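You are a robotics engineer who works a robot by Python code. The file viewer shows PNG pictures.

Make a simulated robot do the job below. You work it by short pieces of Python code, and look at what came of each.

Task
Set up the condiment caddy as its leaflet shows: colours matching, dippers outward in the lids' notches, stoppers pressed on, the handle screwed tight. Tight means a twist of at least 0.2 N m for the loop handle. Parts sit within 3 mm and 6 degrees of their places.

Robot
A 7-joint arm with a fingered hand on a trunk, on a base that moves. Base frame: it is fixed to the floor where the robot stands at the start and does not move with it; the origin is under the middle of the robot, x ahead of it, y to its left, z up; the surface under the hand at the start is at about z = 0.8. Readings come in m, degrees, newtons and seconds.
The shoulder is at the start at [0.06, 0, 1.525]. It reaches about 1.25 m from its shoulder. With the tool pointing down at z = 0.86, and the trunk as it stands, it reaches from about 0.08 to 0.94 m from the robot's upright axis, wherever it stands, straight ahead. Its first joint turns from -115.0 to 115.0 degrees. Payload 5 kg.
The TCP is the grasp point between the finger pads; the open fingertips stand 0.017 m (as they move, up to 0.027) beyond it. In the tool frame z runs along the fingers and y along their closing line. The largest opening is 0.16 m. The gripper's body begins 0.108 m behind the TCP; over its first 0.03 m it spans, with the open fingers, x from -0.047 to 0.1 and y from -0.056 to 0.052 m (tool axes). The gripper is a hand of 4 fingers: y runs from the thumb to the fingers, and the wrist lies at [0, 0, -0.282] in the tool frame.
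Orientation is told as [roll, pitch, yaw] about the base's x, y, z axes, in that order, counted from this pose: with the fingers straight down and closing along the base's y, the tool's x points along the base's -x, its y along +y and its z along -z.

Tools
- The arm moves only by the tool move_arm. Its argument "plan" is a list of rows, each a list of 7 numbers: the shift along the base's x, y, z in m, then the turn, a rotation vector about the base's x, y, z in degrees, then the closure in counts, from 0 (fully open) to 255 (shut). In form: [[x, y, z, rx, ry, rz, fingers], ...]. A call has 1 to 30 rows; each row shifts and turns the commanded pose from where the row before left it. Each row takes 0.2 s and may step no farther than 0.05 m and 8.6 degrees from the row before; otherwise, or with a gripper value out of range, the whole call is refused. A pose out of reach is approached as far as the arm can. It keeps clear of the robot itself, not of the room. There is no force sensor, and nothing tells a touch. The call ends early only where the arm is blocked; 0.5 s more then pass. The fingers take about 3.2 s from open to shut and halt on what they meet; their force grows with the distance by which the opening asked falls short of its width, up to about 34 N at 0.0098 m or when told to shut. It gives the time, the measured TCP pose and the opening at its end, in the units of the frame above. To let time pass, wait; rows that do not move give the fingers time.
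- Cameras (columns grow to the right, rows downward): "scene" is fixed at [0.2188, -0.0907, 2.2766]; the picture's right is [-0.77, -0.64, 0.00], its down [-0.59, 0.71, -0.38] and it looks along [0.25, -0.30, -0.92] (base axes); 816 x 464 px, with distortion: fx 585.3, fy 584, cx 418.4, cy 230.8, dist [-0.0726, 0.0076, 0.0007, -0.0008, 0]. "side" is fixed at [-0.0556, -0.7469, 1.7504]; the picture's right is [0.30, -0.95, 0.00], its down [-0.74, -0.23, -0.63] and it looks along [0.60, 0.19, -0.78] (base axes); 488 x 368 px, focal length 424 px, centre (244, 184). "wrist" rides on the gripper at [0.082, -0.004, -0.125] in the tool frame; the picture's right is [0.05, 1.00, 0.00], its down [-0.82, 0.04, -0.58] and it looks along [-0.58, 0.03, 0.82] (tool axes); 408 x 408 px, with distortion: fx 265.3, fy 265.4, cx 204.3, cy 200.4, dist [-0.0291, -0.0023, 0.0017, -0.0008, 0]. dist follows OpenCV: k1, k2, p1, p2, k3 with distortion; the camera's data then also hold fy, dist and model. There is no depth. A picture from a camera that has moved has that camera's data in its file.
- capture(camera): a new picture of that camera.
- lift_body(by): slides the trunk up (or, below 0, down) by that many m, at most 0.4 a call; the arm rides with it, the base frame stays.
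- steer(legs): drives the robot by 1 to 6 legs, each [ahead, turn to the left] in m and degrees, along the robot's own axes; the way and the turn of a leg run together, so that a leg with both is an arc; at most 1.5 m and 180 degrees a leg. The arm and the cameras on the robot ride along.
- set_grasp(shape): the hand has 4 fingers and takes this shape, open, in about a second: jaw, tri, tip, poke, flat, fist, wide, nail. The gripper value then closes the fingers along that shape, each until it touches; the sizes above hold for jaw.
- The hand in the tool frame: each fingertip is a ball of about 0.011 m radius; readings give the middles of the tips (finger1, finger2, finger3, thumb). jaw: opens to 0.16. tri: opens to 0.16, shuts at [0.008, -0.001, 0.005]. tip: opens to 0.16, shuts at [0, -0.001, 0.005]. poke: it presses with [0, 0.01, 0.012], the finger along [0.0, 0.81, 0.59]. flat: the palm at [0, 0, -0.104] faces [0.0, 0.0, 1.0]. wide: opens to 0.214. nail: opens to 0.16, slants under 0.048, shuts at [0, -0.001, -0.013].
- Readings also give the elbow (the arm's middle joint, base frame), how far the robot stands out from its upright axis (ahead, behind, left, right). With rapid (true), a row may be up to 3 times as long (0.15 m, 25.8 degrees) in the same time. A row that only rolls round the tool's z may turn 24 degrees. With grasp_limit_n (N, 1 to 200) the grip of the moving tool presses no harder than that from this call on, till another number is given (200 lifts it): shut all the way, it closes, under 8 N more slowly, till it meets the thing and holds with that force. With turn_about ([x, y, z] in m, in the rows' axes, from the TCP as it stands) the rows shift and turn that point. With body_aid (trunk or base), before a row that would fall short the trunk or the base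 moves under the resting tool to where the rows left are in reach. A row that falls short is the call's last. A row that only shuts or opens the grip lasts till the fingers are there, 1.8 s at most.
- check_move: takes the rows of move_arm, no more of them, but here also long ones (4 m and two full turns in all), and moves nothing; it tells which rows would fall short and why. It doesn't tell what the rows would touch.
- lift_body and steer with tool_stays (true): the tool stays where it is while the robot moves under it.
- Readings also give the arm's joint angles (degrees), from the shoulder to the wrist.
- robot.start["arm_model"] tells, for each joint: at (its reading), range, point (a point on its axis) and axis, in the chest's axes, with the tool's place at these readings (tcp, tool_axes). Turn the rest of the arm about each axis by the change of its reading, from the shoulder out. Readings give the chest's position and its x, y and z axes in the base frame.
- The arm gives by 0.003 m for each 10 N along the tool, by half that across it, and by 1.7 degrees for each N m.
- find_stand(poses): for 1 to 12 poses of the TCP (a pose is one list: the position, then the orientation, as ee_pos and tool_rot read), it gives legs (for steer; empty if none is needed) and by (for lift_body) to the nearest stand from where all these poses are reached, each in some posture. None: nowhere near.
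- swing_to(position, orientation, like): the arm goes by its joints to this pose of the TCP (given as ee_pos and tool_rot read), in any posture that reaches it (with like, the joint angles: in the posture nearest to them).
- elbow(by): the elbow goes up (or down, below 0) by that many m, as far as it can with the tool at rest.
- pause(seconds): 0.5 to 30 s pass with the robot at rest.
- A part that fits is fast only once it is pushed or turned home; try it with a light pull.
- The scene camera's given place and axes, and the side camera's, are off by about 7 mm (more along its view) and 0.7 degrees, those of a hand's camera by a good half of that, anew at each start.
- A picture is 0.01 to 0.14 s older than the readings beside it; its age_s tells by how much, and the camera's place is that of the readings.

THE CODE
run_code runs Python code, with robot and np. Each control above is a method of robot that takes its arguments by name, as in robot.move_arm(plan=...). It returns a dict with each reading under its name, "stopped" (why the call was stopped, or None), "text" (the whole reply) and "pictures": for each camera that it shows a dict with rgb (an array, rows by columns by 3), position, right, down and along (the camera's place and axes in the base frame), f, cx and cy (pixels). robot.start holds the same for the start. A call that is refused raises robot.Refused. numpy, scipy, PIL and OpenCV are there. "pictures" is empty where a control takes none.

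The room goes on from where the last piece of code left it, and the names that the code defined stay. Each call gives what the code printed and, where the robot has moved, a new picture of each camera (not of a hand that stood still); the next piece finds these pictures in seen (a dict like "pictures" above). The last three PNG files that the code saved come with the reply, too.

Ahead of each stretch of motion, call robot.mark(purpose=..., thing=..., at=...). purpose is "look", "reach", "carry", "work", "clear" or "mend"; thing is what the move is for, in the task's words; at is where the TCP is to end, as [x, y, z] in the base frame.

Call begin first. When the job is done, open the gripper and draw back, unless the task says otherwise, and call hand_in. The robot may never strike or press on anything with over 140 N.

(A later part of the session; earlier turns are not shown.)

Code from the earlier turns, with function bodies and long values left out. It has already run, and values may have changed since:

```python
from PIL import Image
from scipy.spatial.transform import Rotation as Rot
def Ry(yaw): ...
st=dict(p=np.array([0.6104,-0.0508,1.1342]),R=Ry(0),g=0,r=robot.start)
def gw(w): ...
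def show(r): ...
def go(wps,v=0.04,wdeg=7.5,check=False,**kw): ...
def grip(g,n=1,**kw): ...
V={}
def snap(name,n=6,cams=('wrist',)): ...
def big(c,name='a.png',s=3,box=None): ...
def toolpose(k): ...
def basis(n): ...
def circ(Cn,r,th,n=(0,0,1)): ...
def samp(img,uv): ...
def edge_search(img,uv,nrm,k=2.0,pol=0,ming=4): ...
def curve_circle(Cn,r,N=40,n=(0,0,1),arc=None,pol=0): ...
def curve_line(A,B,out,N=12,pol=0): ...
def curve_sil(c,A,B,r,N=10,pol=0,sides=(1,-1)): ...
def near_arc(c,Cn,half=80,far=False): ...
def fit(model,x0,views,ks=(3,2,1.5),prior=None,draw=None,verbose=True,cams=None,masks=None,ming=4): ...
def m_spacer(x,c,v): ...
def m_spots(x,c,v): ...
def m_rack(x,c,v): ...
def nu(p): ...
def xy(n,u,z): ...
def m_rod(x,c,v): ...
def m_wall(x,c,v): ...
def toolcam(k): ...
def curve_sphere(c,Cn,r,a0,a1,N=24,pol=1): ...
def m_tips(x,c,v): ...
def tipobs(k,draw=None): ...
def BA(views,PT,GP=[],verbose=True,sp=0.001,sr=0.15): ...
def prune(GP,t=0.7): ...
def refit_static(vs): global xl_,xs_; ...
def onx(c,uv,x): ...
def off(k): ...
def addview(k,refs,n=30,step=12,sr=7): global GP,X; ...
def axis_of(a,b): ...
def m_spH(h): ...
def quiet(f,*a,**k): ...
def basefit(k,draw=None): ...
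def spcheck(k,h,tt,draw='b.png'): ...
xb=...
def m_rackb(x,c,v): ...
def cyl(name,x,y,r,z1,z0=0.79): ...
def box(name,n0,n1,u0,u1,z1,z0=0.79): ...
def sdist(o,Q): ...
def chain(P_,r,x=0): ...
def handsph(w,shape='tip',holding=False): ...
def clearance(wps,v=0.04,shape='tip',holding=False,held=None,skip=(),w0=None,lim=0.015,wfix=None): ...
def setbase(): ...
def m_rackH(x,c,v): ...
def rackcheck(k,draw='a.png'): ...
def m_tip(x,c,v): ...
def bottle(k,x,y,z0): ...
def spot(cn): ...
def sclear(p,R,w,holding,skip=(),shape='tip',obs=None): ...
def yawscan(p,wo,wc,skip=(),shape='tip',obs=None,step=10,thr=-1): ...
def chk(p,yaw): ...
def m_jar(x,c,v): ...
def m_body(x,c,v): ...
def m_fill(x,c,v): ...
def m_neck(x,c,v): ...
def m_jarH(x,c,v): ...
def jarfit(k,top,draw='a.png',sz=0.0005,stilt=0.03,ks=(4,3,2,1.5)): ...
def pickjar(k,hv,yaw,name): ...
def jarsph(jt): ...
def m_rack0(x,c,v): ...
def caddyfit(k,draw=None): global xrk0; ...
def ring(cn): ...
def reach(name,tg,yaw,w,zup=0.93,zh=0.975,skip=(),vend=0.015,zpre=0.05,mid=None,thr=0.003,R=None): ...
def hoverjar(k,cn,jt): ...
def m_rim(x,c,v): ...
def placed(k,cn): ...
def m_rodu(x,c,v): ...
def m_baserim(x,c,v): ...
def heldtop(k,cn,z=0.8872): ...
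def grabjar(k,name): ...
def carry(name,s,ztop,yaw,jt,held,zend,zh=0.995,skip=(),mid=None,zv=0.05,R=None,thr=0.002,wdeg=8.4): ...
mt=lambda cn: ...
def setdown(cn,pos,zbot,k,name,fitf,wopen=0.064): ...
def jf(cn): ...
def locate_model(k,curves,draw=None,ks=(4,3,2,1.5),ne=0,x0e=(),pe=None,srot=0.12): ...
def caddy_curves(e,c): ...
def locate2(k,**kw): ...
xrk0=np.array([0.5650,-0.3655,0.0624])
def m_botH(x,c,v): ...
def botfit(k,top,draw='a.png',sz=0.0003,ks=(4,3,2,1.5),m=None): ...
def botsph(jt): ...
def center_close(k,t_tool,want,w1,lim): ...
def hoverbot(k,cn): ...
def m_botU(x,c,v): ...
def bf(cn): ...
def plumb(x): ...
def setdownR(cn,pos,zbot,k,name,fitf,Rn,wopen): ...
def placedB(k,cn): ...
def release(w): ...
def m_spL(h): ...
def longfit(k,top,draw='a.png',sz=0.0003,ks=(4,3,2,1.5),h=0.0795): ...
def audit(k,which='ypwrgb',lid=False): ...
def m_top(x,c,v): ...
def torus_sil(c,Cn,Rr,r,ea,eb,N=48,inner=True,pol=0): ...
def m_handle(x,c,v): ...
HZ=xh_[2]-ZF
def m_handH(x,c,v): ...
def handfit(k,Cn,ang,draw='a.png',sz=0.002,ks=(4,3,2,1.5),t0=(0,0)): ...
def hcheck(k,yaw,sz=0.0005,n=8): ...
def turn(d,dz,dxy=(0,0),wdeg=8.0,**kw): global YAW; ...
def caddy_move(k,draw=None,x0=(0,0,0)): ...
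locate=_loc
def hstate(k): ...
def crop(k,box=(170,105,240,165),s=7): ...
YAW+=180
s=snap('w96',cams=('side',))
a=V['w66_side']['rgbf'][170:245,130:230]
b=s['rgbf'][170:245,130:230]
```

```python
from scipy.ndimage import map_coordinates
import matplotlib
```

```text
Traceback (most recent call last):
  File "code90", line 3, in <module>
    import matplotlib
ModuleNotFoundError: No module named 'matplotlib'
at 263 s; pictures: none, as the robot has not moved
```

```python
from scipy.ndimage import map_coordinates
def seam(k):
    im=V[k]['rgbf']; cols=np.arange(199,208); 
    P=im[120:142][:,cols].mean(1)
    return P
rowsI=[]
for grp in [('w66','w78','w91'),('w67','w81','w94'),('w67','w82','w95'),('w83','w96')]:
    for k in grp:
        P=seam(k); y=np.arange(120,142); yy=np.arange(120,141,0.05)
        rr=np.interp(yy,y,P[:,0]); bb=np.interp(yy,y,P[:,2]); i=rr.argmin()
        top=P[:3,0].mean(); e1=yy[:i][np.where(rr[:i]>(rr[max(i-70,0)]+rr[i])/2)[0][-1]]
        j=min(i+50,len(yy)-1); e2=yy[i:][np.where(bb[i:]>(bb[j]+bb[:j].min())/2)[0][0]]
        print(k,'edges %.2f %.2f  width %.2f'%(e1,e2,e2-e1),'min',rr[i].round(0),'area',np.sum(np.clip(rr[max(i-70,0)]-rr[max(i-70,0):j],0,None)*0.05/rr[max(i-70,0)]).round(2))
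    print()
Image.fromarray(np.vstack([np.hstack([crop(k,(180,115,228,145),9) for k in g]) for g in [('w66','w78','w91'),('w67','w81','w94'),('w67','w82','w95')]])).save('a.png')
```

```text
w66 edges 126.30 128.40  width 2.10 min 50.0 area 0.71
w78 edges 128.05 129.90  width 1.85 min 55.0 area 0.45
w91 edges 127.85 129.80  width 1.95 min 58.0 area 0.49

w67 edges 125.65 128.20  width 2.55 min 32.0 area 1.42
w81 edges 128.00 130.05  width 2.05 min 47.0 area 0.81
w94 edges 127.35 129.20  width 1.85 min 47.0 area 0.75

w67 edges 125.65 128.20  width 2.55 min 32.0 area 1.42
w82 edges 127.70 129.95  width 2.25 min 42.0 area 1.03
w95 edges 126.90 129.00  width 2.10 min 44.0 area 0.92

w83 edges 127.45 129.85  width 2.40 min 36.0 area 1.25
w96 edges 126.95 129.10  width 2.15 min 44.0 area 0.96
at 263 s; pictures: a.png
```

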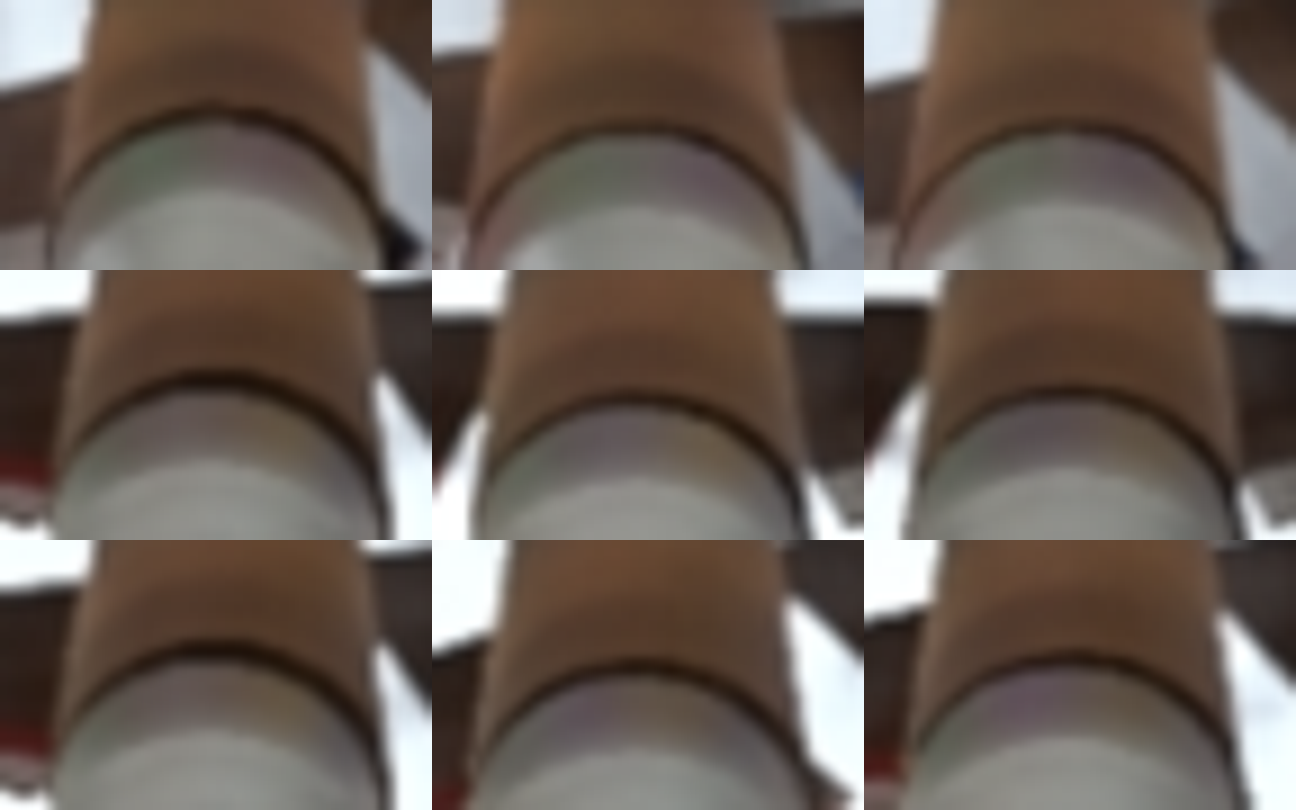

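```python
for i in range(4):
    turn(-16,-0.00005)
    last='w%d'%(97+i); rel,cj,cr=hstate(last)
    if rel>6 or (abs(cj)>1.0 and abs(cr)>0.4) or abs(cr)>0.8: break
```

```text
t 263.6 stop None pos [0.5646, -0.3671, 0.9805] rot [-0.3, 0.3, 106.3] w 0.053 | cmd [ 0.5645 -0.3661  0.9769] [  0.    0.  106.5]
  tips [[0.0309, 0.1078, -0.0009], [-0.0002, 0.0363, 0.0058], [-0.0303, 0.0952, 0.0038], [0.0005, -0.0385, 0.004]] J [-82.4, 64.1, -60.5, 115.0, 75.2, 53.7, 116.2] elb [0.2751, -0.1139, 1.5226]
w97 YAW -253.5 rel 4.30 gap -0.1 jars [ 0.9 -0.8] -0.22 rack -0.08 true-cmd [ 0.2 -0.   2.5] [-0.25 -0.14 -0.15] tips [-0.0002  0.0005] h [ 0.0001 -0.0002  0.0041]
t 264.6 stop None pos [0.5646, -0.3671, 0.9801] rot [-0.2, 0.0, 90.1] w 0.053 | cmd [ 0.5645 -0.3661  0.9768] [ 0.   0.  90.5]
  tips [[0.0309, 0.1078, -0.0009], [-0.0002, 0.0363, 0.0058], [-0.0303, 0.0952, 0.0038], [0.0005, -0.0385, 0.004]] J [-82.8, 65.1, -61.5, 115.0, 76.1, 55.0, 131.9] elb [0.2747, -0.1085, 1.515]
w98 YAW -269.5 rel 4.22 gap -0.5 jars [-0.3 -0.4] -0.09 rack -0.10 true-cmd [ 0.  -0.1  2.2] [-0.07 -0.21 -0.48] tips [-0.0002  0.0005] h [-0.0002 -0.0002  0.004 ]
t 265.5 stop None pos [0.5648, -0.3668, 0.9803] rot [-0.1, -0.1, 74.6] w 0.0531 | cmd [ 0.5645 -0.3661  0.9768] [ 0.   0.  74.5]
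  tips [[0.0309, 0.1078, -0.0009], [-0.0002, 0.0363, 0.0058], [-0.0303, 0.0952, 0.0038], [0.0005, -0.0385, 0.004]] J [-83.4, 66.2, -62.5, 115.0, 77.2, 56.3, 147.0] elb [0.2714, -0.1019, 1.5114]
w99 YAW -285.5 rel 4.49 gap 0.0 jars [-0.1 -0.4] -0.14 rack -0.12 true-cmd [0.1 0.2 2.4] [ 0.02 -0.2   0.12] tips [-0.0002  0.0005] h [ 0.0003 -0.0001  0.0037]
t 266.4 stop None pos [0.565, -0.3668, 0.9802] rot [-0.2, -0.2, 58.5] w 0.0531 | cmd [ 0.5645 -0.3661  0.9767] [ 0.   0.  58.5]
  tips [[0.0309, 0.1078, -0.0009], [-0.0002, 0.0363, 0.0058], [-0.0303, 0.0952, 0.0038], [0.0005, -0.0385, 0.004]] J [-83.9, 67.1, -63.6, 114.9, 77.9, 57.6, 162.8] elb [0.2714, -0.0984, 1.5]
w100 YAW -301.5 rel 5.26 gap -0.6 jars [-0.4 -0.4] 0.03 rack -0.04 true-cmd [0.4 0.1 2.4] [ 0.04 -0.2   0.01] tips [-0.0002  0.0005] h [0.     0.     0.0043]
at 266 s; pictures: scene, wrist, side, a.png
```

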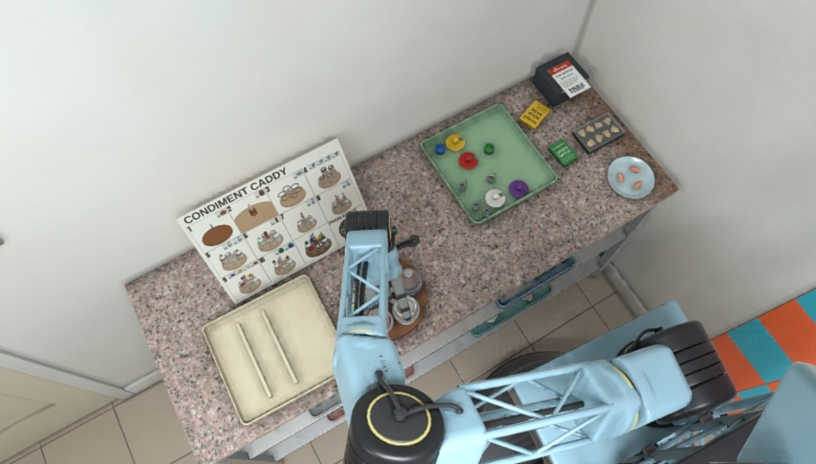

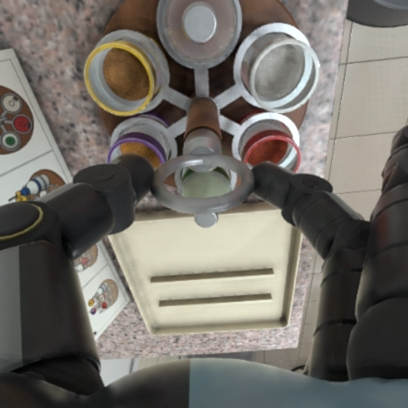

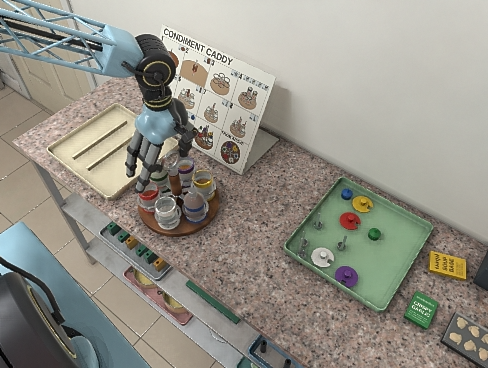

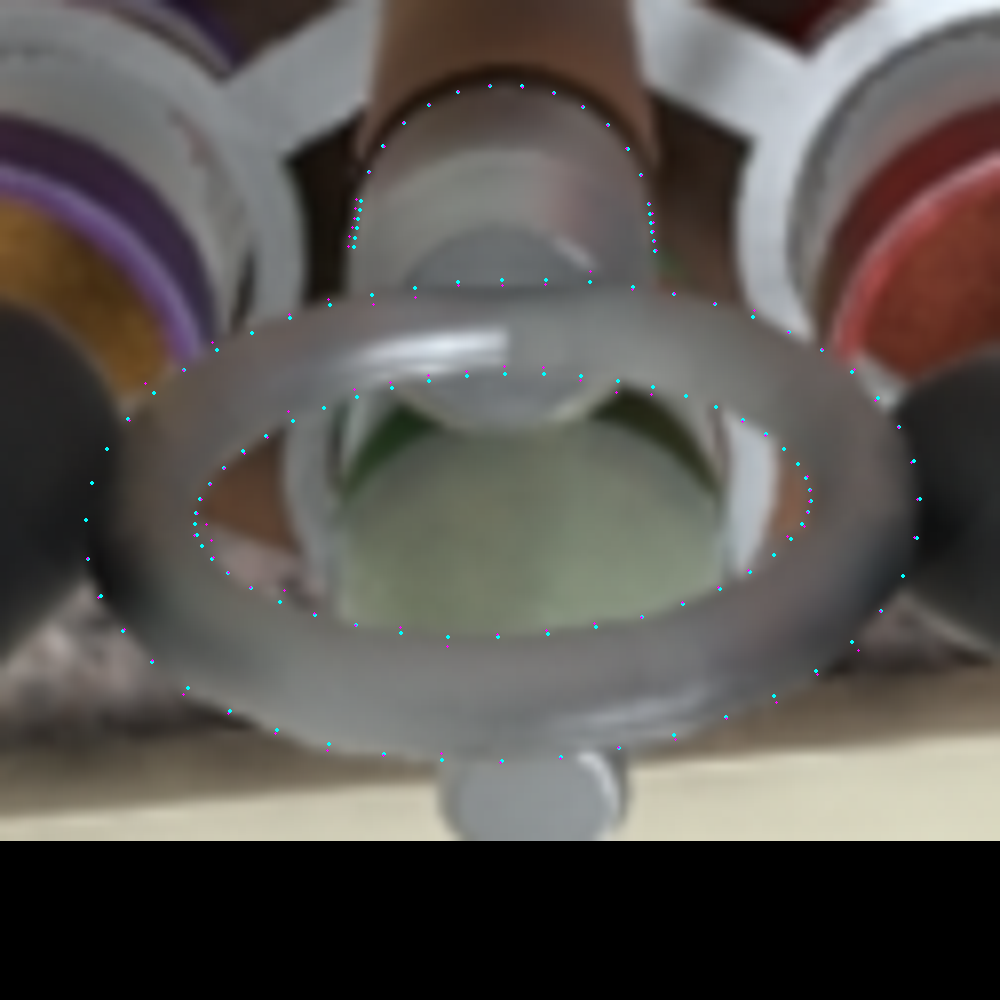

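```python
robot.mark(purpose='work',thing='loop handle',at=[0.5645,-0.3661,0.9815])
go([(st['p']+[0,0,0.0045],None,None)],v=0.0025)
hstate('w101')
Image.fromarray(np.hstack([crop('w86'),crop('w100'),crop('w101')])).save('b.png')
```

```text
t 267.3 stop None pos [0.5652, -0.3661, 0.9808] rot [0.0, -0.1, 58.6] w 0.053 | cmd [ 0.5645 -0.3661  0.9812] [ 0.   0.  58.5]
  tips [[0.0309, 0.1078, -0.0009], [-0.0002, 0.0363, 0.0058], [-0.0303, 0.0952, 0.0038], [0.0005, -0.0385, 0.004]] J [-83.9, 66.9, -63.7, 114.9, 77.6, 57.7, 162.8] elb [0.2718, -0.1034, 1.5016]
w101 YAW -301.5 rel 5.11 gap -0.4 jars [-0.3 -0.3] 0.02 rack -0.04 true-cmd [ 0.5  0.2 -0.9] [0.11 0.02 0.07] tips [-0.0002  0.0005] h [0.     0.0001 0.0052]
at 267 s; pictures: scene, wrist, side, a.png, b.png
```

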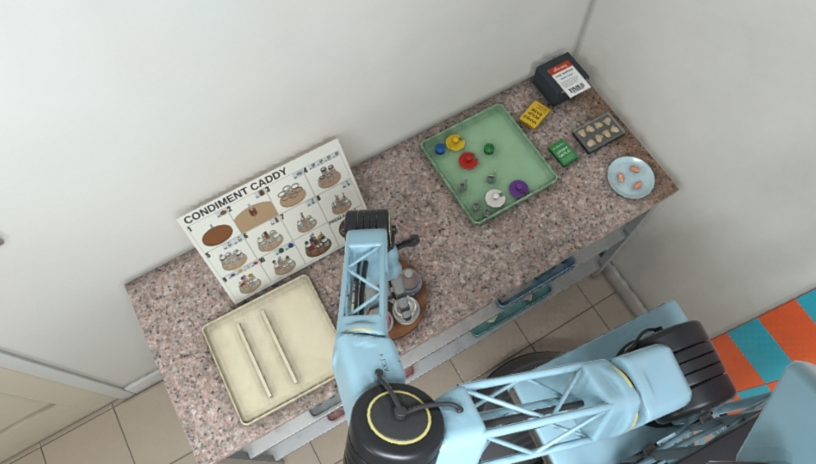

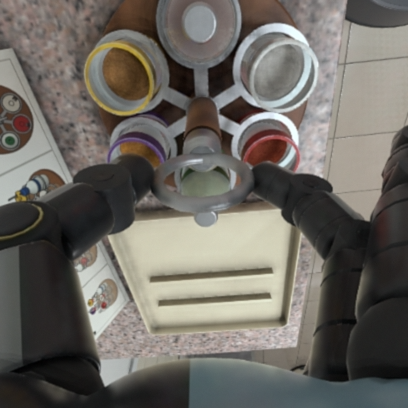

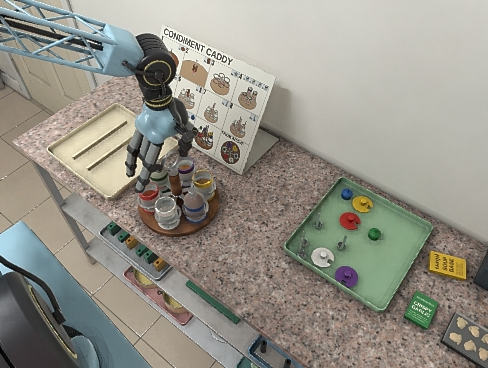

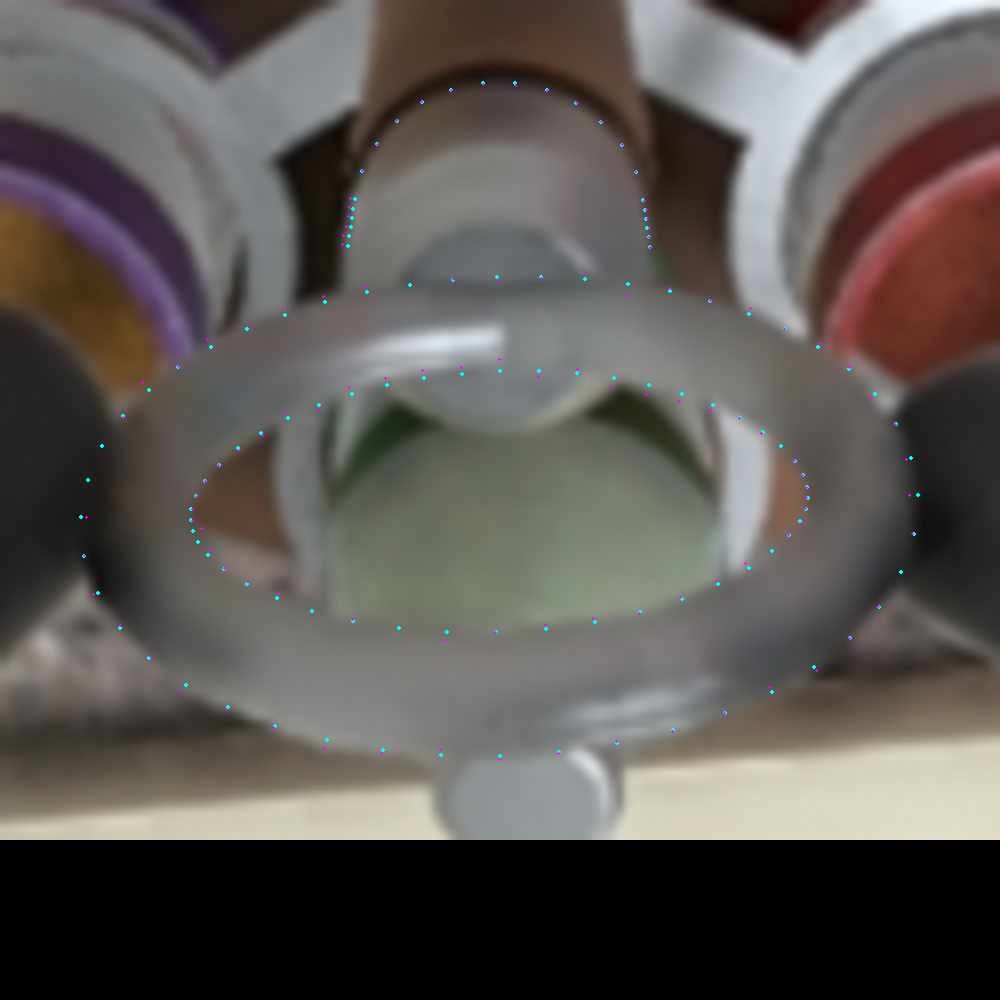

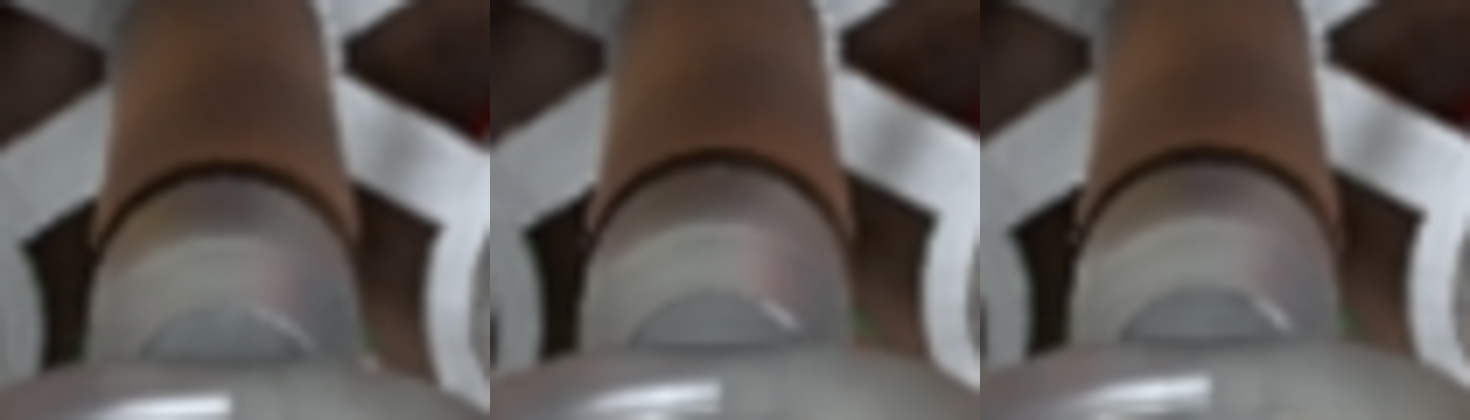

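```python
def edgepos(k,cols,y0,y1,sgn):
    g=V[k]['rgbf'].mean(2); out=[]
    for c in cols:
        p=g[y0:y1,c]; d=sgn*np.diff(p); i=d.argmax()
        if 0<i<len(d)-1 and d[i]>8:
            out.append(y0+i+0.5+0.5*(d[i-1]-d[i+1])/(d[i-1]-2*d[i]+d[i+1]))
        else: out.append(np.nan)
    return np.array(out)
ks=['w%d'%i for i in [65,66,67,68]+list(range(70,87))+list(range(88,102))]
big(V['w88'],'a.png',6,(60,130,340,260))
spec={'tt':(range(124,140),146,162,-1),'ft':(range(260,274),156,172,-1),'tk':(range(84,110),158,176,-1),'fk':(range(300,322),168,184,-1),'tb':(range(112,130),218,240,1),'fb':(range(262,282),196,216,1)}
E={n:np.array([edgepos(k,*s) for k in ks]) for n,s in spec.items()}
D={n:np.nanmedian(e-np.nanmedian(e,0),1) for n,e in E.items()}
for i,k in enumerate(ks): print(k,' '.join('%s %5.2f'%(n,D[n][i]) for n in D),' twist %.2f'%(np.nanmean([D['tt'][i],D['tk'][i],D['tb'][i]])-np.nanmean([D['ft'][i],D['fk'][i],D['fb'][i]])))
```

```text
code94:14: RuntimeWarning: All-NaN slice encountered
  D={n:np.nanmedian(e-np.nanmedian(e,0),1) for n,e in E.items()}
w65 tt  0.26 ft  0.45 tk -0.02 fk  0.11 tb  0.14 fb -0.41  twist 0.08
w66 tt  0.27 ft  0.51 tk -0.01 fk  0.10 tb  0.16 fb -0.40  twist 0.07
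w67 tt -0.43 ft -1.05 tk -0.07 fk  0.05 tb -0.17 fb -0.98  twist 0.44
w68 tt  0.38 ft  0.92 tk  0.00 fk  0.08 tb -0.02 fb  2.91  twist -1.18
w70 tt  0.18 ft  0.86 tk -0.11 fk  0.12 tb -0.55 fb   nan  twist -0.65
w71 tt -5.95 ft -0.32 tk -0.24 fk  0.12 tb -0.41 fb -0.50  twist -1.97
w72 tt -2.72 ft  0.37 tk -0.11 fk -0.21 tb -0.09 fb -0.21  twist -0.96
w73 tt  0.76 ft  0.27 tk -0.06 fk -0.16 tb -0.06 fb  6.72  twist -2.06
w74 tt  0.46 ft -0.39 tk -0.01 fk -0.01 tb -0.08 fb -0.10  twist 0.29
w75 tt -0.05 ft -0.41 tk -0.06 fk -0.00 tb -0.18 fb -0.30  twist 0.14
w76 tt -0.23 ft  0.27 tk -0.00 fk -0.12 tb -0.17 fb -0.29  twist -0.09
w77 tt -0.57 ft -0.34 tk -0.04 fk -0.02 tb   nan fb -0.09  twist -0.15
w78 tt -0.96 ft -0.39 tk -0.12 fk -0.07 tb  3.45 fb  0.00  twist 0.94
w79 tt  1.21 ft  0.31 tk  0.10 fk -0.03 tb  0.04 fb -0.00  twist 0.36
w80 tt -0.33 ft -0.04 tk  0.03 fk -0.03 tb  0.02 fb  0.05  twist -0.09
w81 tt -0.45 ft -0.05 tk -0.01 fk -0.00 tb  0.02 fb -0.95  twist 0.19
w82 tt -0.28 ft -0.59 tk  0.11 fk -0.10 tb  1.84 fb -0.58  twist 0.98
w83 tt -0.04 ft -0.25 tk  0.12 fk -0.09 tb -0.00 fb  0.36  twist 0.02
w84 tt -0.25 ft -0.43 tk -0.00 fk  0.06 tb -0.01 fb  0.23  twist -0.04
w85 tt -0.06 ft -0.43 tk  0.01 fk  0.06 tb -0.02 fb  0.26  twist 0.01
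w86 tt  0.42 ft  0.99 tk  0.04 fk  0.11 tb  0.10 fb  6.40  twist -2.31
w88 tt -0.02 ft  0.28 tk -0.19 fk  0.02 tb -0.98 fb -0.01  twist -0.50
w89 tt -0.25 ft -0.44 tk -0.08 fk -0.03 tb   nan fb -0.07  twist 0.01
w90 tt  0.00 ft  0.30 tk -0.12 fk -0.06 tb  2.66 fb -0.02  twist 0.77
w91 tt  0.11 ft  0.30 tk -0.01 fk -0.00 tb  0.07 fb  0.07  twist -0.06
w92 tt  1.21 ft  0.10 tk  0.05 fk -0.05 tb -0.00 fb -0.02  twist 0.41
w93 tt -0.96 ft -0.05 tk  0.04 fk -0.05 tb  0.10 fb -0.08  twist -0.21
w94 tt -0.07 ft  0.00 tk  0.05 fk -0.00 tb  0.04 fb -1.19  twist 0.40
w95 tt -0.14 ft -0.62 tk  0.19 fk -0.10 tb  0.17 fb -0.99  twist 0.64
w96 tt -0.10 ft -0.11 tk  0.15 fk -0.20 tb  0.05 fb  0.10  twist 0.10
w97 tt -1.69 ft -0.54 tk  0.09 fk  0.04 tb -0.02 fb  0.25  twist -0.46
w98 tt -0.00 ft -0.05 tk  0.01 fk  0.01 tb -0.00 fb  0.25  twist -0.07
w99 tt  0.51 ft -4.44 tk  0.08 fk  0.03 tb -0.00 fb  0.09  twist 1.63
w100 tt  0.17 ft  0.98 tk  0.06 fk  0.05 tb  0.01 fb  5.46  twist -2.08
w101 tt  0.25 ft  0.79 tk  0.07 fk  0.04 tb  0.02 fb  4.93  twist -1.81
at 267 s; pictures: a.png
```

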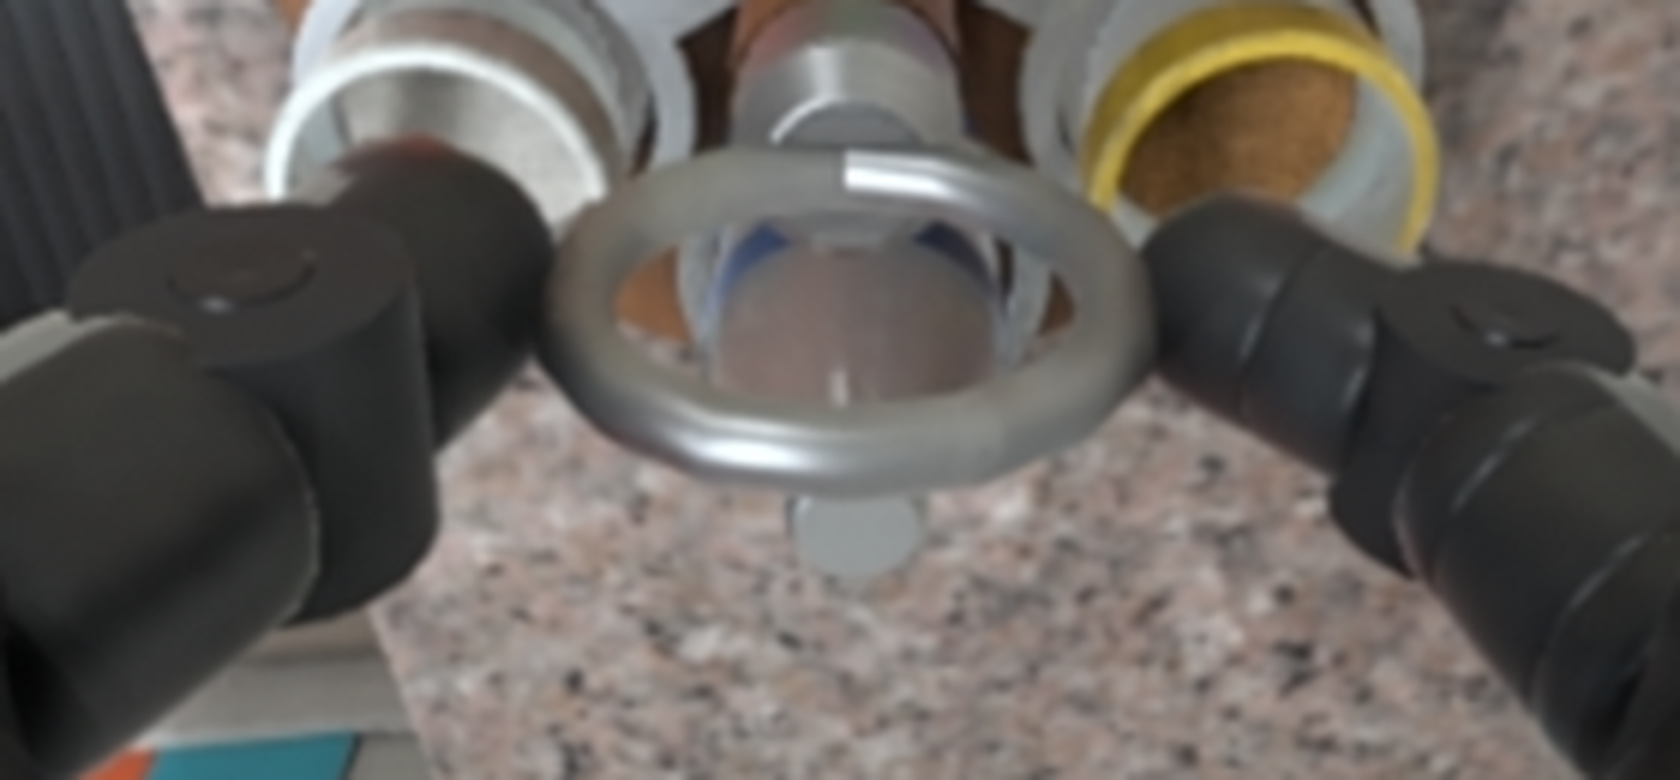

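```python
turned={}
yaws={}
for k in ks+['w62','w63','w64','w69','w87']:
    if k not in V: continue
    R=V[k]['cR']; ty=np.degrees(np.arctan2(R[1,1],R[0,1]))
    p,Rt_=toolpose(k)
    x0=[0.5647,-0.3662,p[2]-0.004,np.radians(ty+2),0,0]
    x=quiet(fit,m_handH,x0,[k],ks=(4,3,2,1.5),ming=2,prior=lambda x:[(x[0]-0.5647)/0.00002,(x[1]+0.3662)/0.00002,x[4]/0.0005,x[5]/0.0005])
    print(k,'yaw %.0f'%((ty+90+180)%360-180),'gap %.2f'%((x[2]-HZ-0.9294)*1000),'tool z %.1f'%((p[2]-0.97)*1000))
```

```text
w65 yaw 15 gap 2.33 tool z 11.7
w66 yaw 15 gap 2.65 tool z 12.1
w67 yaw -35 gap 1.80 tool z 11.3
w68 yaw -115 gap 1.60 tool z 10.8
w70 yaw -115 gap 1.40 tool z 10.2
w71 yaw 175 gap 2.06 tool z 9.5
w72 yaw 153 gap 2.56 tool z 9.0
w73 yaw 131 gap 1.68 tool z 8.8
w74 yaw 109 gap 1.58 tool z 8.7
w75 yaw 87 gap 1.09 tool z 8.5
w76 yaw 65 gap 1.11 tool z 8.6
w77 yaw 43 gap 1.08 tool z 8.2
w78 yaw 25 gap 0.85 tool z 8.1
w79 yaw 7 gap 0.51 tool z 8.0
w80 yaw -11 gap 0.80 tool z 7.9
w81 yaw -29 gap 1.08 tool z 8.1
w82 yaw -47 gap 0.50 tool z 7.4
w83 yaw -65 gap 0.91 tool z 7.2
w84 yaw -83 gap 0.70 tool z 7.2
w85 yaw -102 gap 0.48 tool z 7.2
w86 yaw -121 gap 0.64 tool z 6.9
w88 yaw 59 gap 0.48 tool z 10.8
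w89 yaw 45 gap 0.43 tool z 9.9
w90 yaw 31 gap 0.52 tool z 9.9
w91 yaw 17 gap 0.35 tool z 9.7
w92 yaw 3 gap 0.36 tool z 9.8
w93 yaw -11 gap -0.08 tool z 9.3
w94 yaw -27 gap 0.16 tool z 9.8
w95 yaw -42 gap -0.18 tool z 9.4
w96 yaw -58 gap -0.08 tool z 9.2
w97 yaw -74 gap 0.01 tool z 9.4
w98 yaw -90 gap -0.21 tool z 9.0
w99 yaw -106 gap -0.11 tool z 9.2
w100 yaw -122 gap -0.17 tool z 9.1
w101 yaw -122 gap -0.01 tool z 10.4
w62 yaw -105 gap 4.46 tool z 15.5
w63 yaw -105 gap 3.52 tool z 12.9
w64 yaw 135 gap 2.87 tool z 12.1
w69 yaw -115 gap 2.05 tool z 9.7
w87 yaw 59 gap 0.50 tool z 8.0
at 267 s; pictures: none, as the robot has not moved
```

```python
robot.mark(purpose='reach',thing='loop handle',at=[0.5645,-0.3661,0.979])
go([(st['p']+[0,0,-0.0015],None,None)],grasp_limit_n=2)
grip(gw(0.076))
rows=[[0,0,0,0,0,363/16,float(st['g'])] for i in range(16)]
r=robot.move_arm(plan=rows); st['r']=r; YAW+=363; st['R']=Ry(YAW); show(r); print(YAW)
hcheck('w102',YAW,sz=0.003)
```

```text
t 268.0 stop None pos [0.565, -0.3671, 0.9819] rot [0.0, -0.2, 58.6] w 0.0532 | cmd [ 0.5645 -0.3661  0.9797] [ 0.   0.  58.5]
  tips [[0.0298, 0.1053, -0.0002], [0.0003, 0.037, 0.0071], [-0.0302, 0.092, 0.0049], [0.0, -0.0399, 0.0045]] J [-84.2, 67.6, -64.2, 114.9, 78.3, 58.4, 162.6] elb [0.2695, -0.0952, 1.5014]
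t 269.7 stop None pos [0.5647, -0.3658, 0.9817] rot [0.1, -0.2, 58.6] w 0.0767 | cmd [ 0.5645 -0.3661  0.9797] [ 0.   0.  58.5]
  tips [[0.0295, 0.1214, -0.012], [-0.0007, 0.0491, 0.0069], [-0.0296, 0.124, -0.0135], [0.0005, -0.051, 0.005]] J [-84.2, 67.5, -64.3, 114.8, 78.1, 58.5, 162.7] elb [0.2679, -0.0958, 1.5025]
t 273.8 stop None pos [0.5662, -0.366, 0.9823] rot [-0.2, -0.2, 61.7] w 0.0764 | cmd [ 0.5645 -0.3661  0.9797] [ 0.   0.  61.5]
  tips [[0.0303, 0.1252, -0.0156], [-0.0007, 0.0491, 0.0069], [-0.0307, 0.1241, -0.0154], [0.0005, -0.051, 0.005]] J [-40.2, 41.5, -3.9, 114.8, 6.5, 23.7, -147.0] elb [0.3423, -0.3902, 1.6684]
61.5
w102 n 101 mad mm 0.11 d [1.  0.3 0.3] [ 0.09 -0.06  0.05] sd [0.16 0.16 0.32] | true-cmd [1.6 0.6 2.8] [ 0.05 -0.09  0.18]
x [ 0.5636 -0.3673  0.9783 -0.4791 -0.0198 -0.0069] sd(mm) [0.12 0.15 0.32 3.12 2.43 2.48] n 94 mad px 0.32
  centre in tool [0.0028 0.0013 0.0043] bottom [ 0.5646 -0.367   0.9322] angle -27.45 rel 0.87
  nut-rod [-0.04 -0.58] gap to spacer 2.8
at 274 s; pictures: scene, wrist, side, a.png
```

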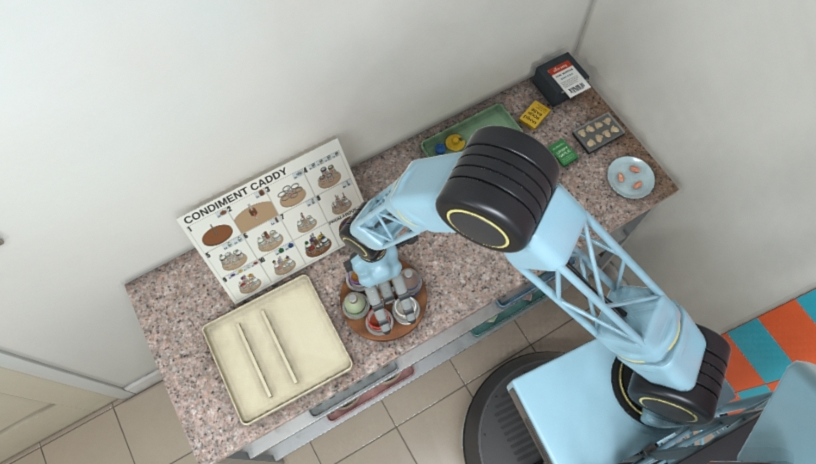

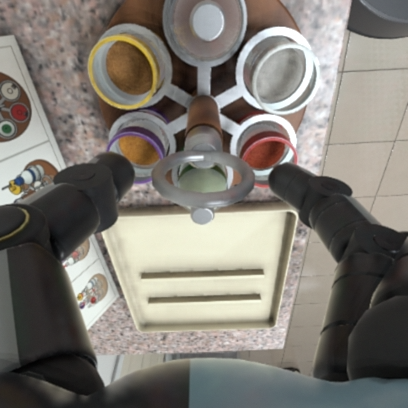

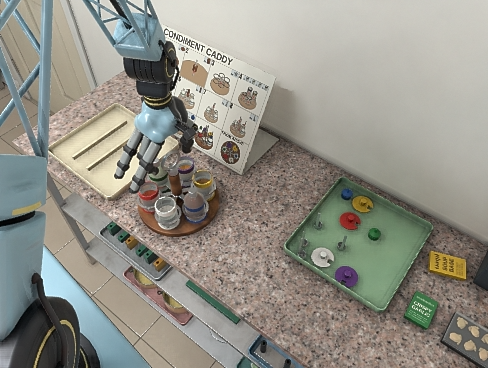

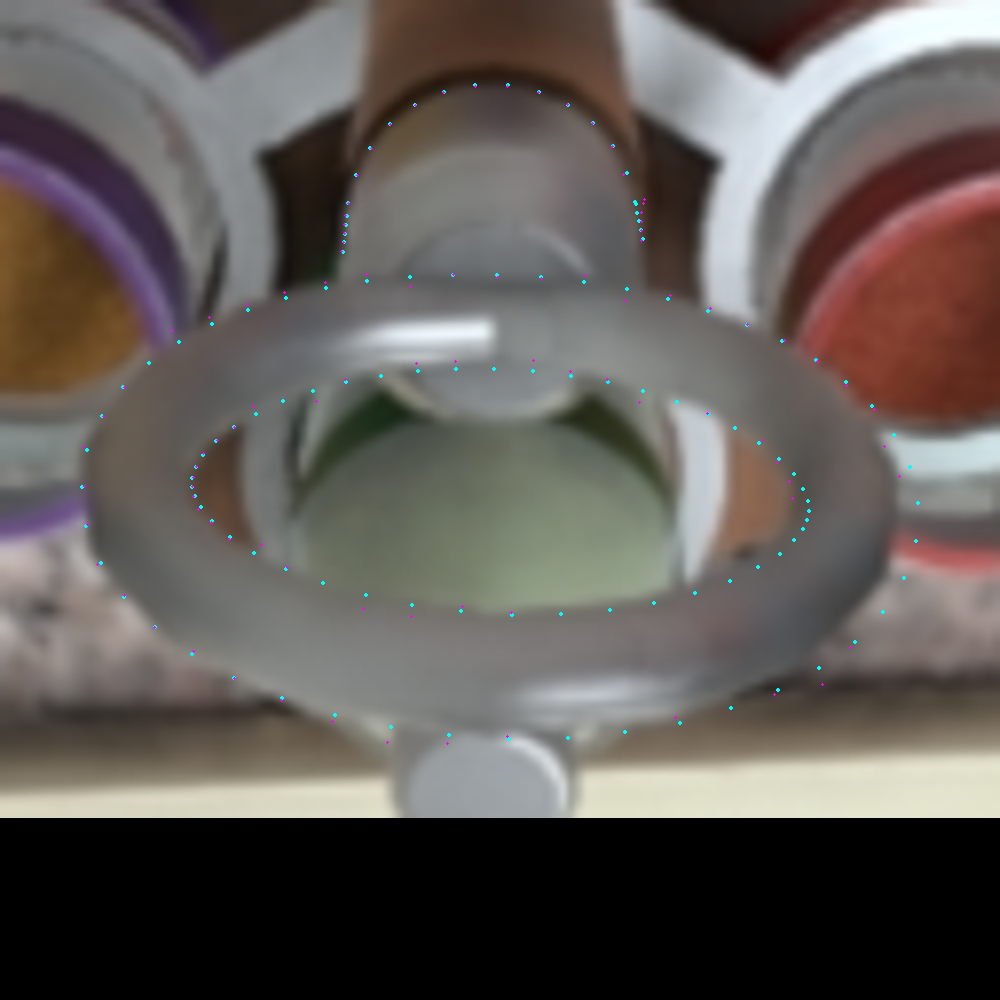

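```python
def hstate(k):
    snap(k,n=5); quiet(locate,k); p,R=toolpose(k)
    ty=np.degrees(np.arctan2(R[1,1],R[0,1]))
    x=quiet(fit,m_handH,[0.5647,-0.3662,0.975,np.radians(ty+HREL[0]),0,0],[k],ks=(4,3,2,1.5),ming=2,draw='a.png',prior=lambda x:[(x[0]-0.5647)/0.0001,(x[1]+0.3662)/0.0001,x[4]/0.002,x[5]/0.002])
    rel=(np.degrees(x[3])-ty+90)%180-90; HREL[0]=rel
    cm=quiet(caddy_move,k); rk=quiet(fit,m_rack0,xrk0,[k],ks=(4,3,2,1.5),ming=2)
    e=np.degrees(Rot.from_matrix(R@V[k]['cR'].T).as_rotvec())
    print(k,'YAW',YAW,'rel %.2f gap %.2f'%(rel,(x[2]-HZ-0.9294)*1000),'jars',(cm[:2]*1000).round(1),np.degrees(cm[2]).round(2),'rack %.2f'%np.degrees(rk[2]-0.0695),'true-cmd',((p-V[k]['cp'])*1000).round(1),e.round(2),'h',(R.T@(x[:3]-p)).round(4))
    return rel,np.degrees(cm[2]),np.degrees(rk[2]-0.0695)
HREL=[1.0]
go([(st['p']+[-0.0012,-0.0006,-0.002],None,gw(0.066))],v=0.004)
grip(255,grasp_limit_n=30)
rel0,_,_=hstate('w103')
robot.mark(purpose='work',thing='loop handle',at=[0.564,-0.3665,0.976])
for i in range(8):
    turn(-20,-0.002 if i==0 else -0.00008,dxy=(0.0005,0.0002) if i in (2,4) else (0,0))
    last='w%d'%(104+i); rel,cj,cr=hstate(last)
    if rel>rel0+3 or (abs(cj)>1.0 and abs(cr)>0.4) or abs(cr)>0.8: break
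```

```text
t 274.5 stop None pos [0.5636, -0.3648, 0.9817] rot [0.1, -0.1, 61.5] w 0.0672 | cmd [ 0.5633 -0.3667  0.9777] [ 0.   0.  61.5]
  tips [[0.0294, 0.123, -0.013], [-0.0008, 0.0441, 0.0063], [-0.0297, 0.1222, -0.0126], [-0.0005, -0.046, 0.0038]] J [-40.2, 41.7, -3.9, 114.9, 6.5, 23.6, -146.7] elb [0.3411, -0.3868, 1.6681]
t 275.8 stop None pos [0.5647, -0.3661, 0.9805] rot [-0.1, -0.1, 61.4] w 0.0531 | cmd [ 0.5633 -0.3667  0.9777] [ 0.   0.  61.5]
  tips [[0.0298, 0.1085, -0.0005], [-0.0008, 0.0362, 0.0062], [-0.0294, 0.1123, -0.0054], [0.0, -0.0412, 0.0038]] J [-40.3, 41.8, -4.0, 114.9, 6.5, 23.4, -146.7] elb [0.3411, -0.3868, 1.6681]
w103 YAW 61.5 rel 2.31 gap -0.64 jars [-0.2 -0.5] -0.03 rack -0.06 true-cmd [1.3 1.  1.5] [-0.05 -0.04 -0.13] h [ 0.0003 -0.0004  0.0044]
t 276.9 stop None pos [0.5645, -0.3668, 0.9798] rot [0.0, -0.3, 41.4] w 0.053 | cmd [ 0.5633 -0.3667  0.9757] [ 0.   0.  41.5]
  tips [[0.03, 0.1017, 0.0023], [-0.0008, 0.0362, 0.0062], [-0.029, 0.0998, 0.0032], [0.0, -0.0412, 0.0038]] J [-42.9, 42.0, -7.4, 115.0, 13.0, 23.4, -132.5] elb [0.3393, -0.3747, 1.6645]
w104 YAW 41.5 rel 2.79 gap -0.53 jars [-0.3 -0.4] -0.05 rack -0.05 true-cmd [1.3 0.7 2.9] [ 0.18 -0.25 -0.02] h [-0.     -0.0003  0.0036]
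t 278.1 stop None pos [0.5648, -0.3668, 0.9798] rot [-0.1, -0.1, 21.2] w 0.053 | cmd [ 0.5633 -0.3667  0.9757] [ 0.   0.  21.5]
  tips [[0.03, 0.1017, 0.0023], [-0.0008, 0.0362, 0.0062], [-0.029, 0.0998, 0.0032], [0.0, -0.0412, 0.0038]] J [-47.2, 42.7, -12.5, 114.9, 20.7, 24.4, -118.8] elb [0.3343, -0.3523, 1.6634]
w105 YAW 21.5 rel 3.05 gap -0.14 jars [-0.3 -0.5] 0.08 rack -0.04 true-cmd [1.7 0.6 3.2] [ 0.02 -0.12 -0.42] h [ 0.0002 -0.0002  0.0036]
t 279.2 stop None pos [0.5649, -0.3668, 0.9799] rot [-0.1, -0.1, 1.3] w 0.0531 | cmd [ 0.5638 -0.3665  0.9756] [0.  0.  1.5]
  tips [[0.03, 0.1017, 0.0023], [-0.0008, 0.0362, 0.0062], [-0.029, 0.0998, 0.0032], [0.0, -0.0412, 0.0038]] J [-51.4, 43.3, -17.7, 114.9, 28.5, 25.8, -105.7] elb [0.3324, -0.3317, 1.6576]
w106 YAW 1.5 rel 2.65 gap -0.46 jars [-0.3 -0.2] -0.08 rack -0.06 true-cmd [1.1 0.5 3.2] [ 0.05 -0.11 -0.15] h [ 0.0001 -0.0003  0.0037]
t 280.3 stop None pos [0.5649, -0.367, 0.9796] rot [0.1, -0.3, -18.2] w 0.0531 | cmd [ 0.5638 -0.3665  0.9755] [  0.    0.  -18.5]
  tips [[0.03, 0.1017, 0.0023], [-0.0008, 0.0362, 0.0062], [-0.029, 0.0998, 0.0032], [0.0, -0.0382, 0.0041]] J [-54.3, 44.0, -21.4, 115.0, 34.0, 26.8, -90.8] elb [0.3236, -0.3096, 1.6559]
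w107 YAW -18.5 rel 2.45 gap 0.23 jars [-0.   0.2] 0.03 rack -0.12 true-cmd [1.3 0.5 3.1] [-0.02 -0.24  0.19] h [ 0.0002 -0.0002  0.0029]
t 281.4 stop None pos [0.5662, -0.3665, 0.9794] rot [-0.1, -0.2, -38.5] w 0.0531 | cmd [ 0.5643 -0.3663  0.9754] [  0.    0.  -38.5]
  tips [[0.03, 0.1017, 0.0023], [-0.0008, 0.0362, 0.0062], [-0.029, 0.0998, 0.0032], [-0.0009, -0.0394, 0.0039]] J [-58.4, 45.4, -26.5, 114.9, 40.7, 28.9, -76.1] elb [0.3237, -0.2854, 1.6496]
w108 YAW -38.5 rel 2.86 gap -0.32 jars [-0.6  0.1] -0.28 rack -0.04 true-cmd [0.8 0.2 3. ] [-0.07 -0.22  0.15] h [ 0.0001 -0.0003  0.0033]
t 282.4 stop None pos [0.5661, -0.3666, 0.9793] rot [0.0, -0.1, -58.5] w 0.0531 | cmd [ 0.5643 -0.3663  0.9753] [  0.    0.  -58.5]
  tips [[0.03, 0.1017, 0.0023], [-0.0008, 0.0362, 0.0062], [-0.029, 0.0998, 0.0032], [0.0, -0.0391, 0.0036]] J [-61.9, 46.8, -31.0, 114.8, 46.2, 31.3, -60.3] elb [0.3193, -0.2655, 1.6378]
w109 YAW -58.5 rel 2.91 gap -0.59 jars [0.  0.2] -0.19 rack -0.09 true-cmd [0.7 0.1 2.8] [-0.06 -0.07 -0.01] h [ 0.0001 -0.0003  0.0033]
t 283.6 stop None pos [0.5661, -0.3669, 0.9793] rot [0.0, -0.1, -78.8] w 0.0531 | cmd [ 0.5643 -0.3663  0.9753] [  0.    0.  -78.5]
  tips [[0.03, 0.1017, 0.0023], [-0.0008, 0.0362, 0.0062], [-0.029, 0.0998, 0.0032], [0.0, -0.0391, 0.0036]] J [-65.2, 48.4, -35.3, 114.7, 50.9, 33.6, -43.5] elb [0.3102, -0.2456, 1.6287]
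w110 YAW -78.5 rel 3.32 gap -0.78 jars [-0.   0.2] -0.18 rack -0.08 true-cmd [ 0.7 -0.1  2.9] [-0.22 -0.03 -0.39] h [ 0.0002 -0.0003  0.0035]
t 284.8 stop None pos [0.566, -0.367, 0.979] rot [0.3, 0.1, -98.5] w 0.0528 | cmd [ 0.5643 -0.3663  0.9752] [  0.    0.  -98.5]
  tips [[0.03, 0.1017, 0.0023], [-0.0008, 0.0362, 0.0062], [-0.029, 0.0998, 0.0032], [0.0, -0.0391, 0.0036]] J [-68.2, 50.1, -39.4, 114.9, 56.0, 35.9, -27.8] elb [0.3071, -0.2245, 1.6195]
w111 YAW -98.5 rel 3.44 gap -0.92 jars [0.  0.3] -0.2 rack -0.09 true-cmd [ 0.5 -0.2  2.8] [ 0.03 -0.3  -0.08] h [ 0.0001 -0.0001  0.0034]
at 285 s; pictures: scene, wrist, side, a.png
```

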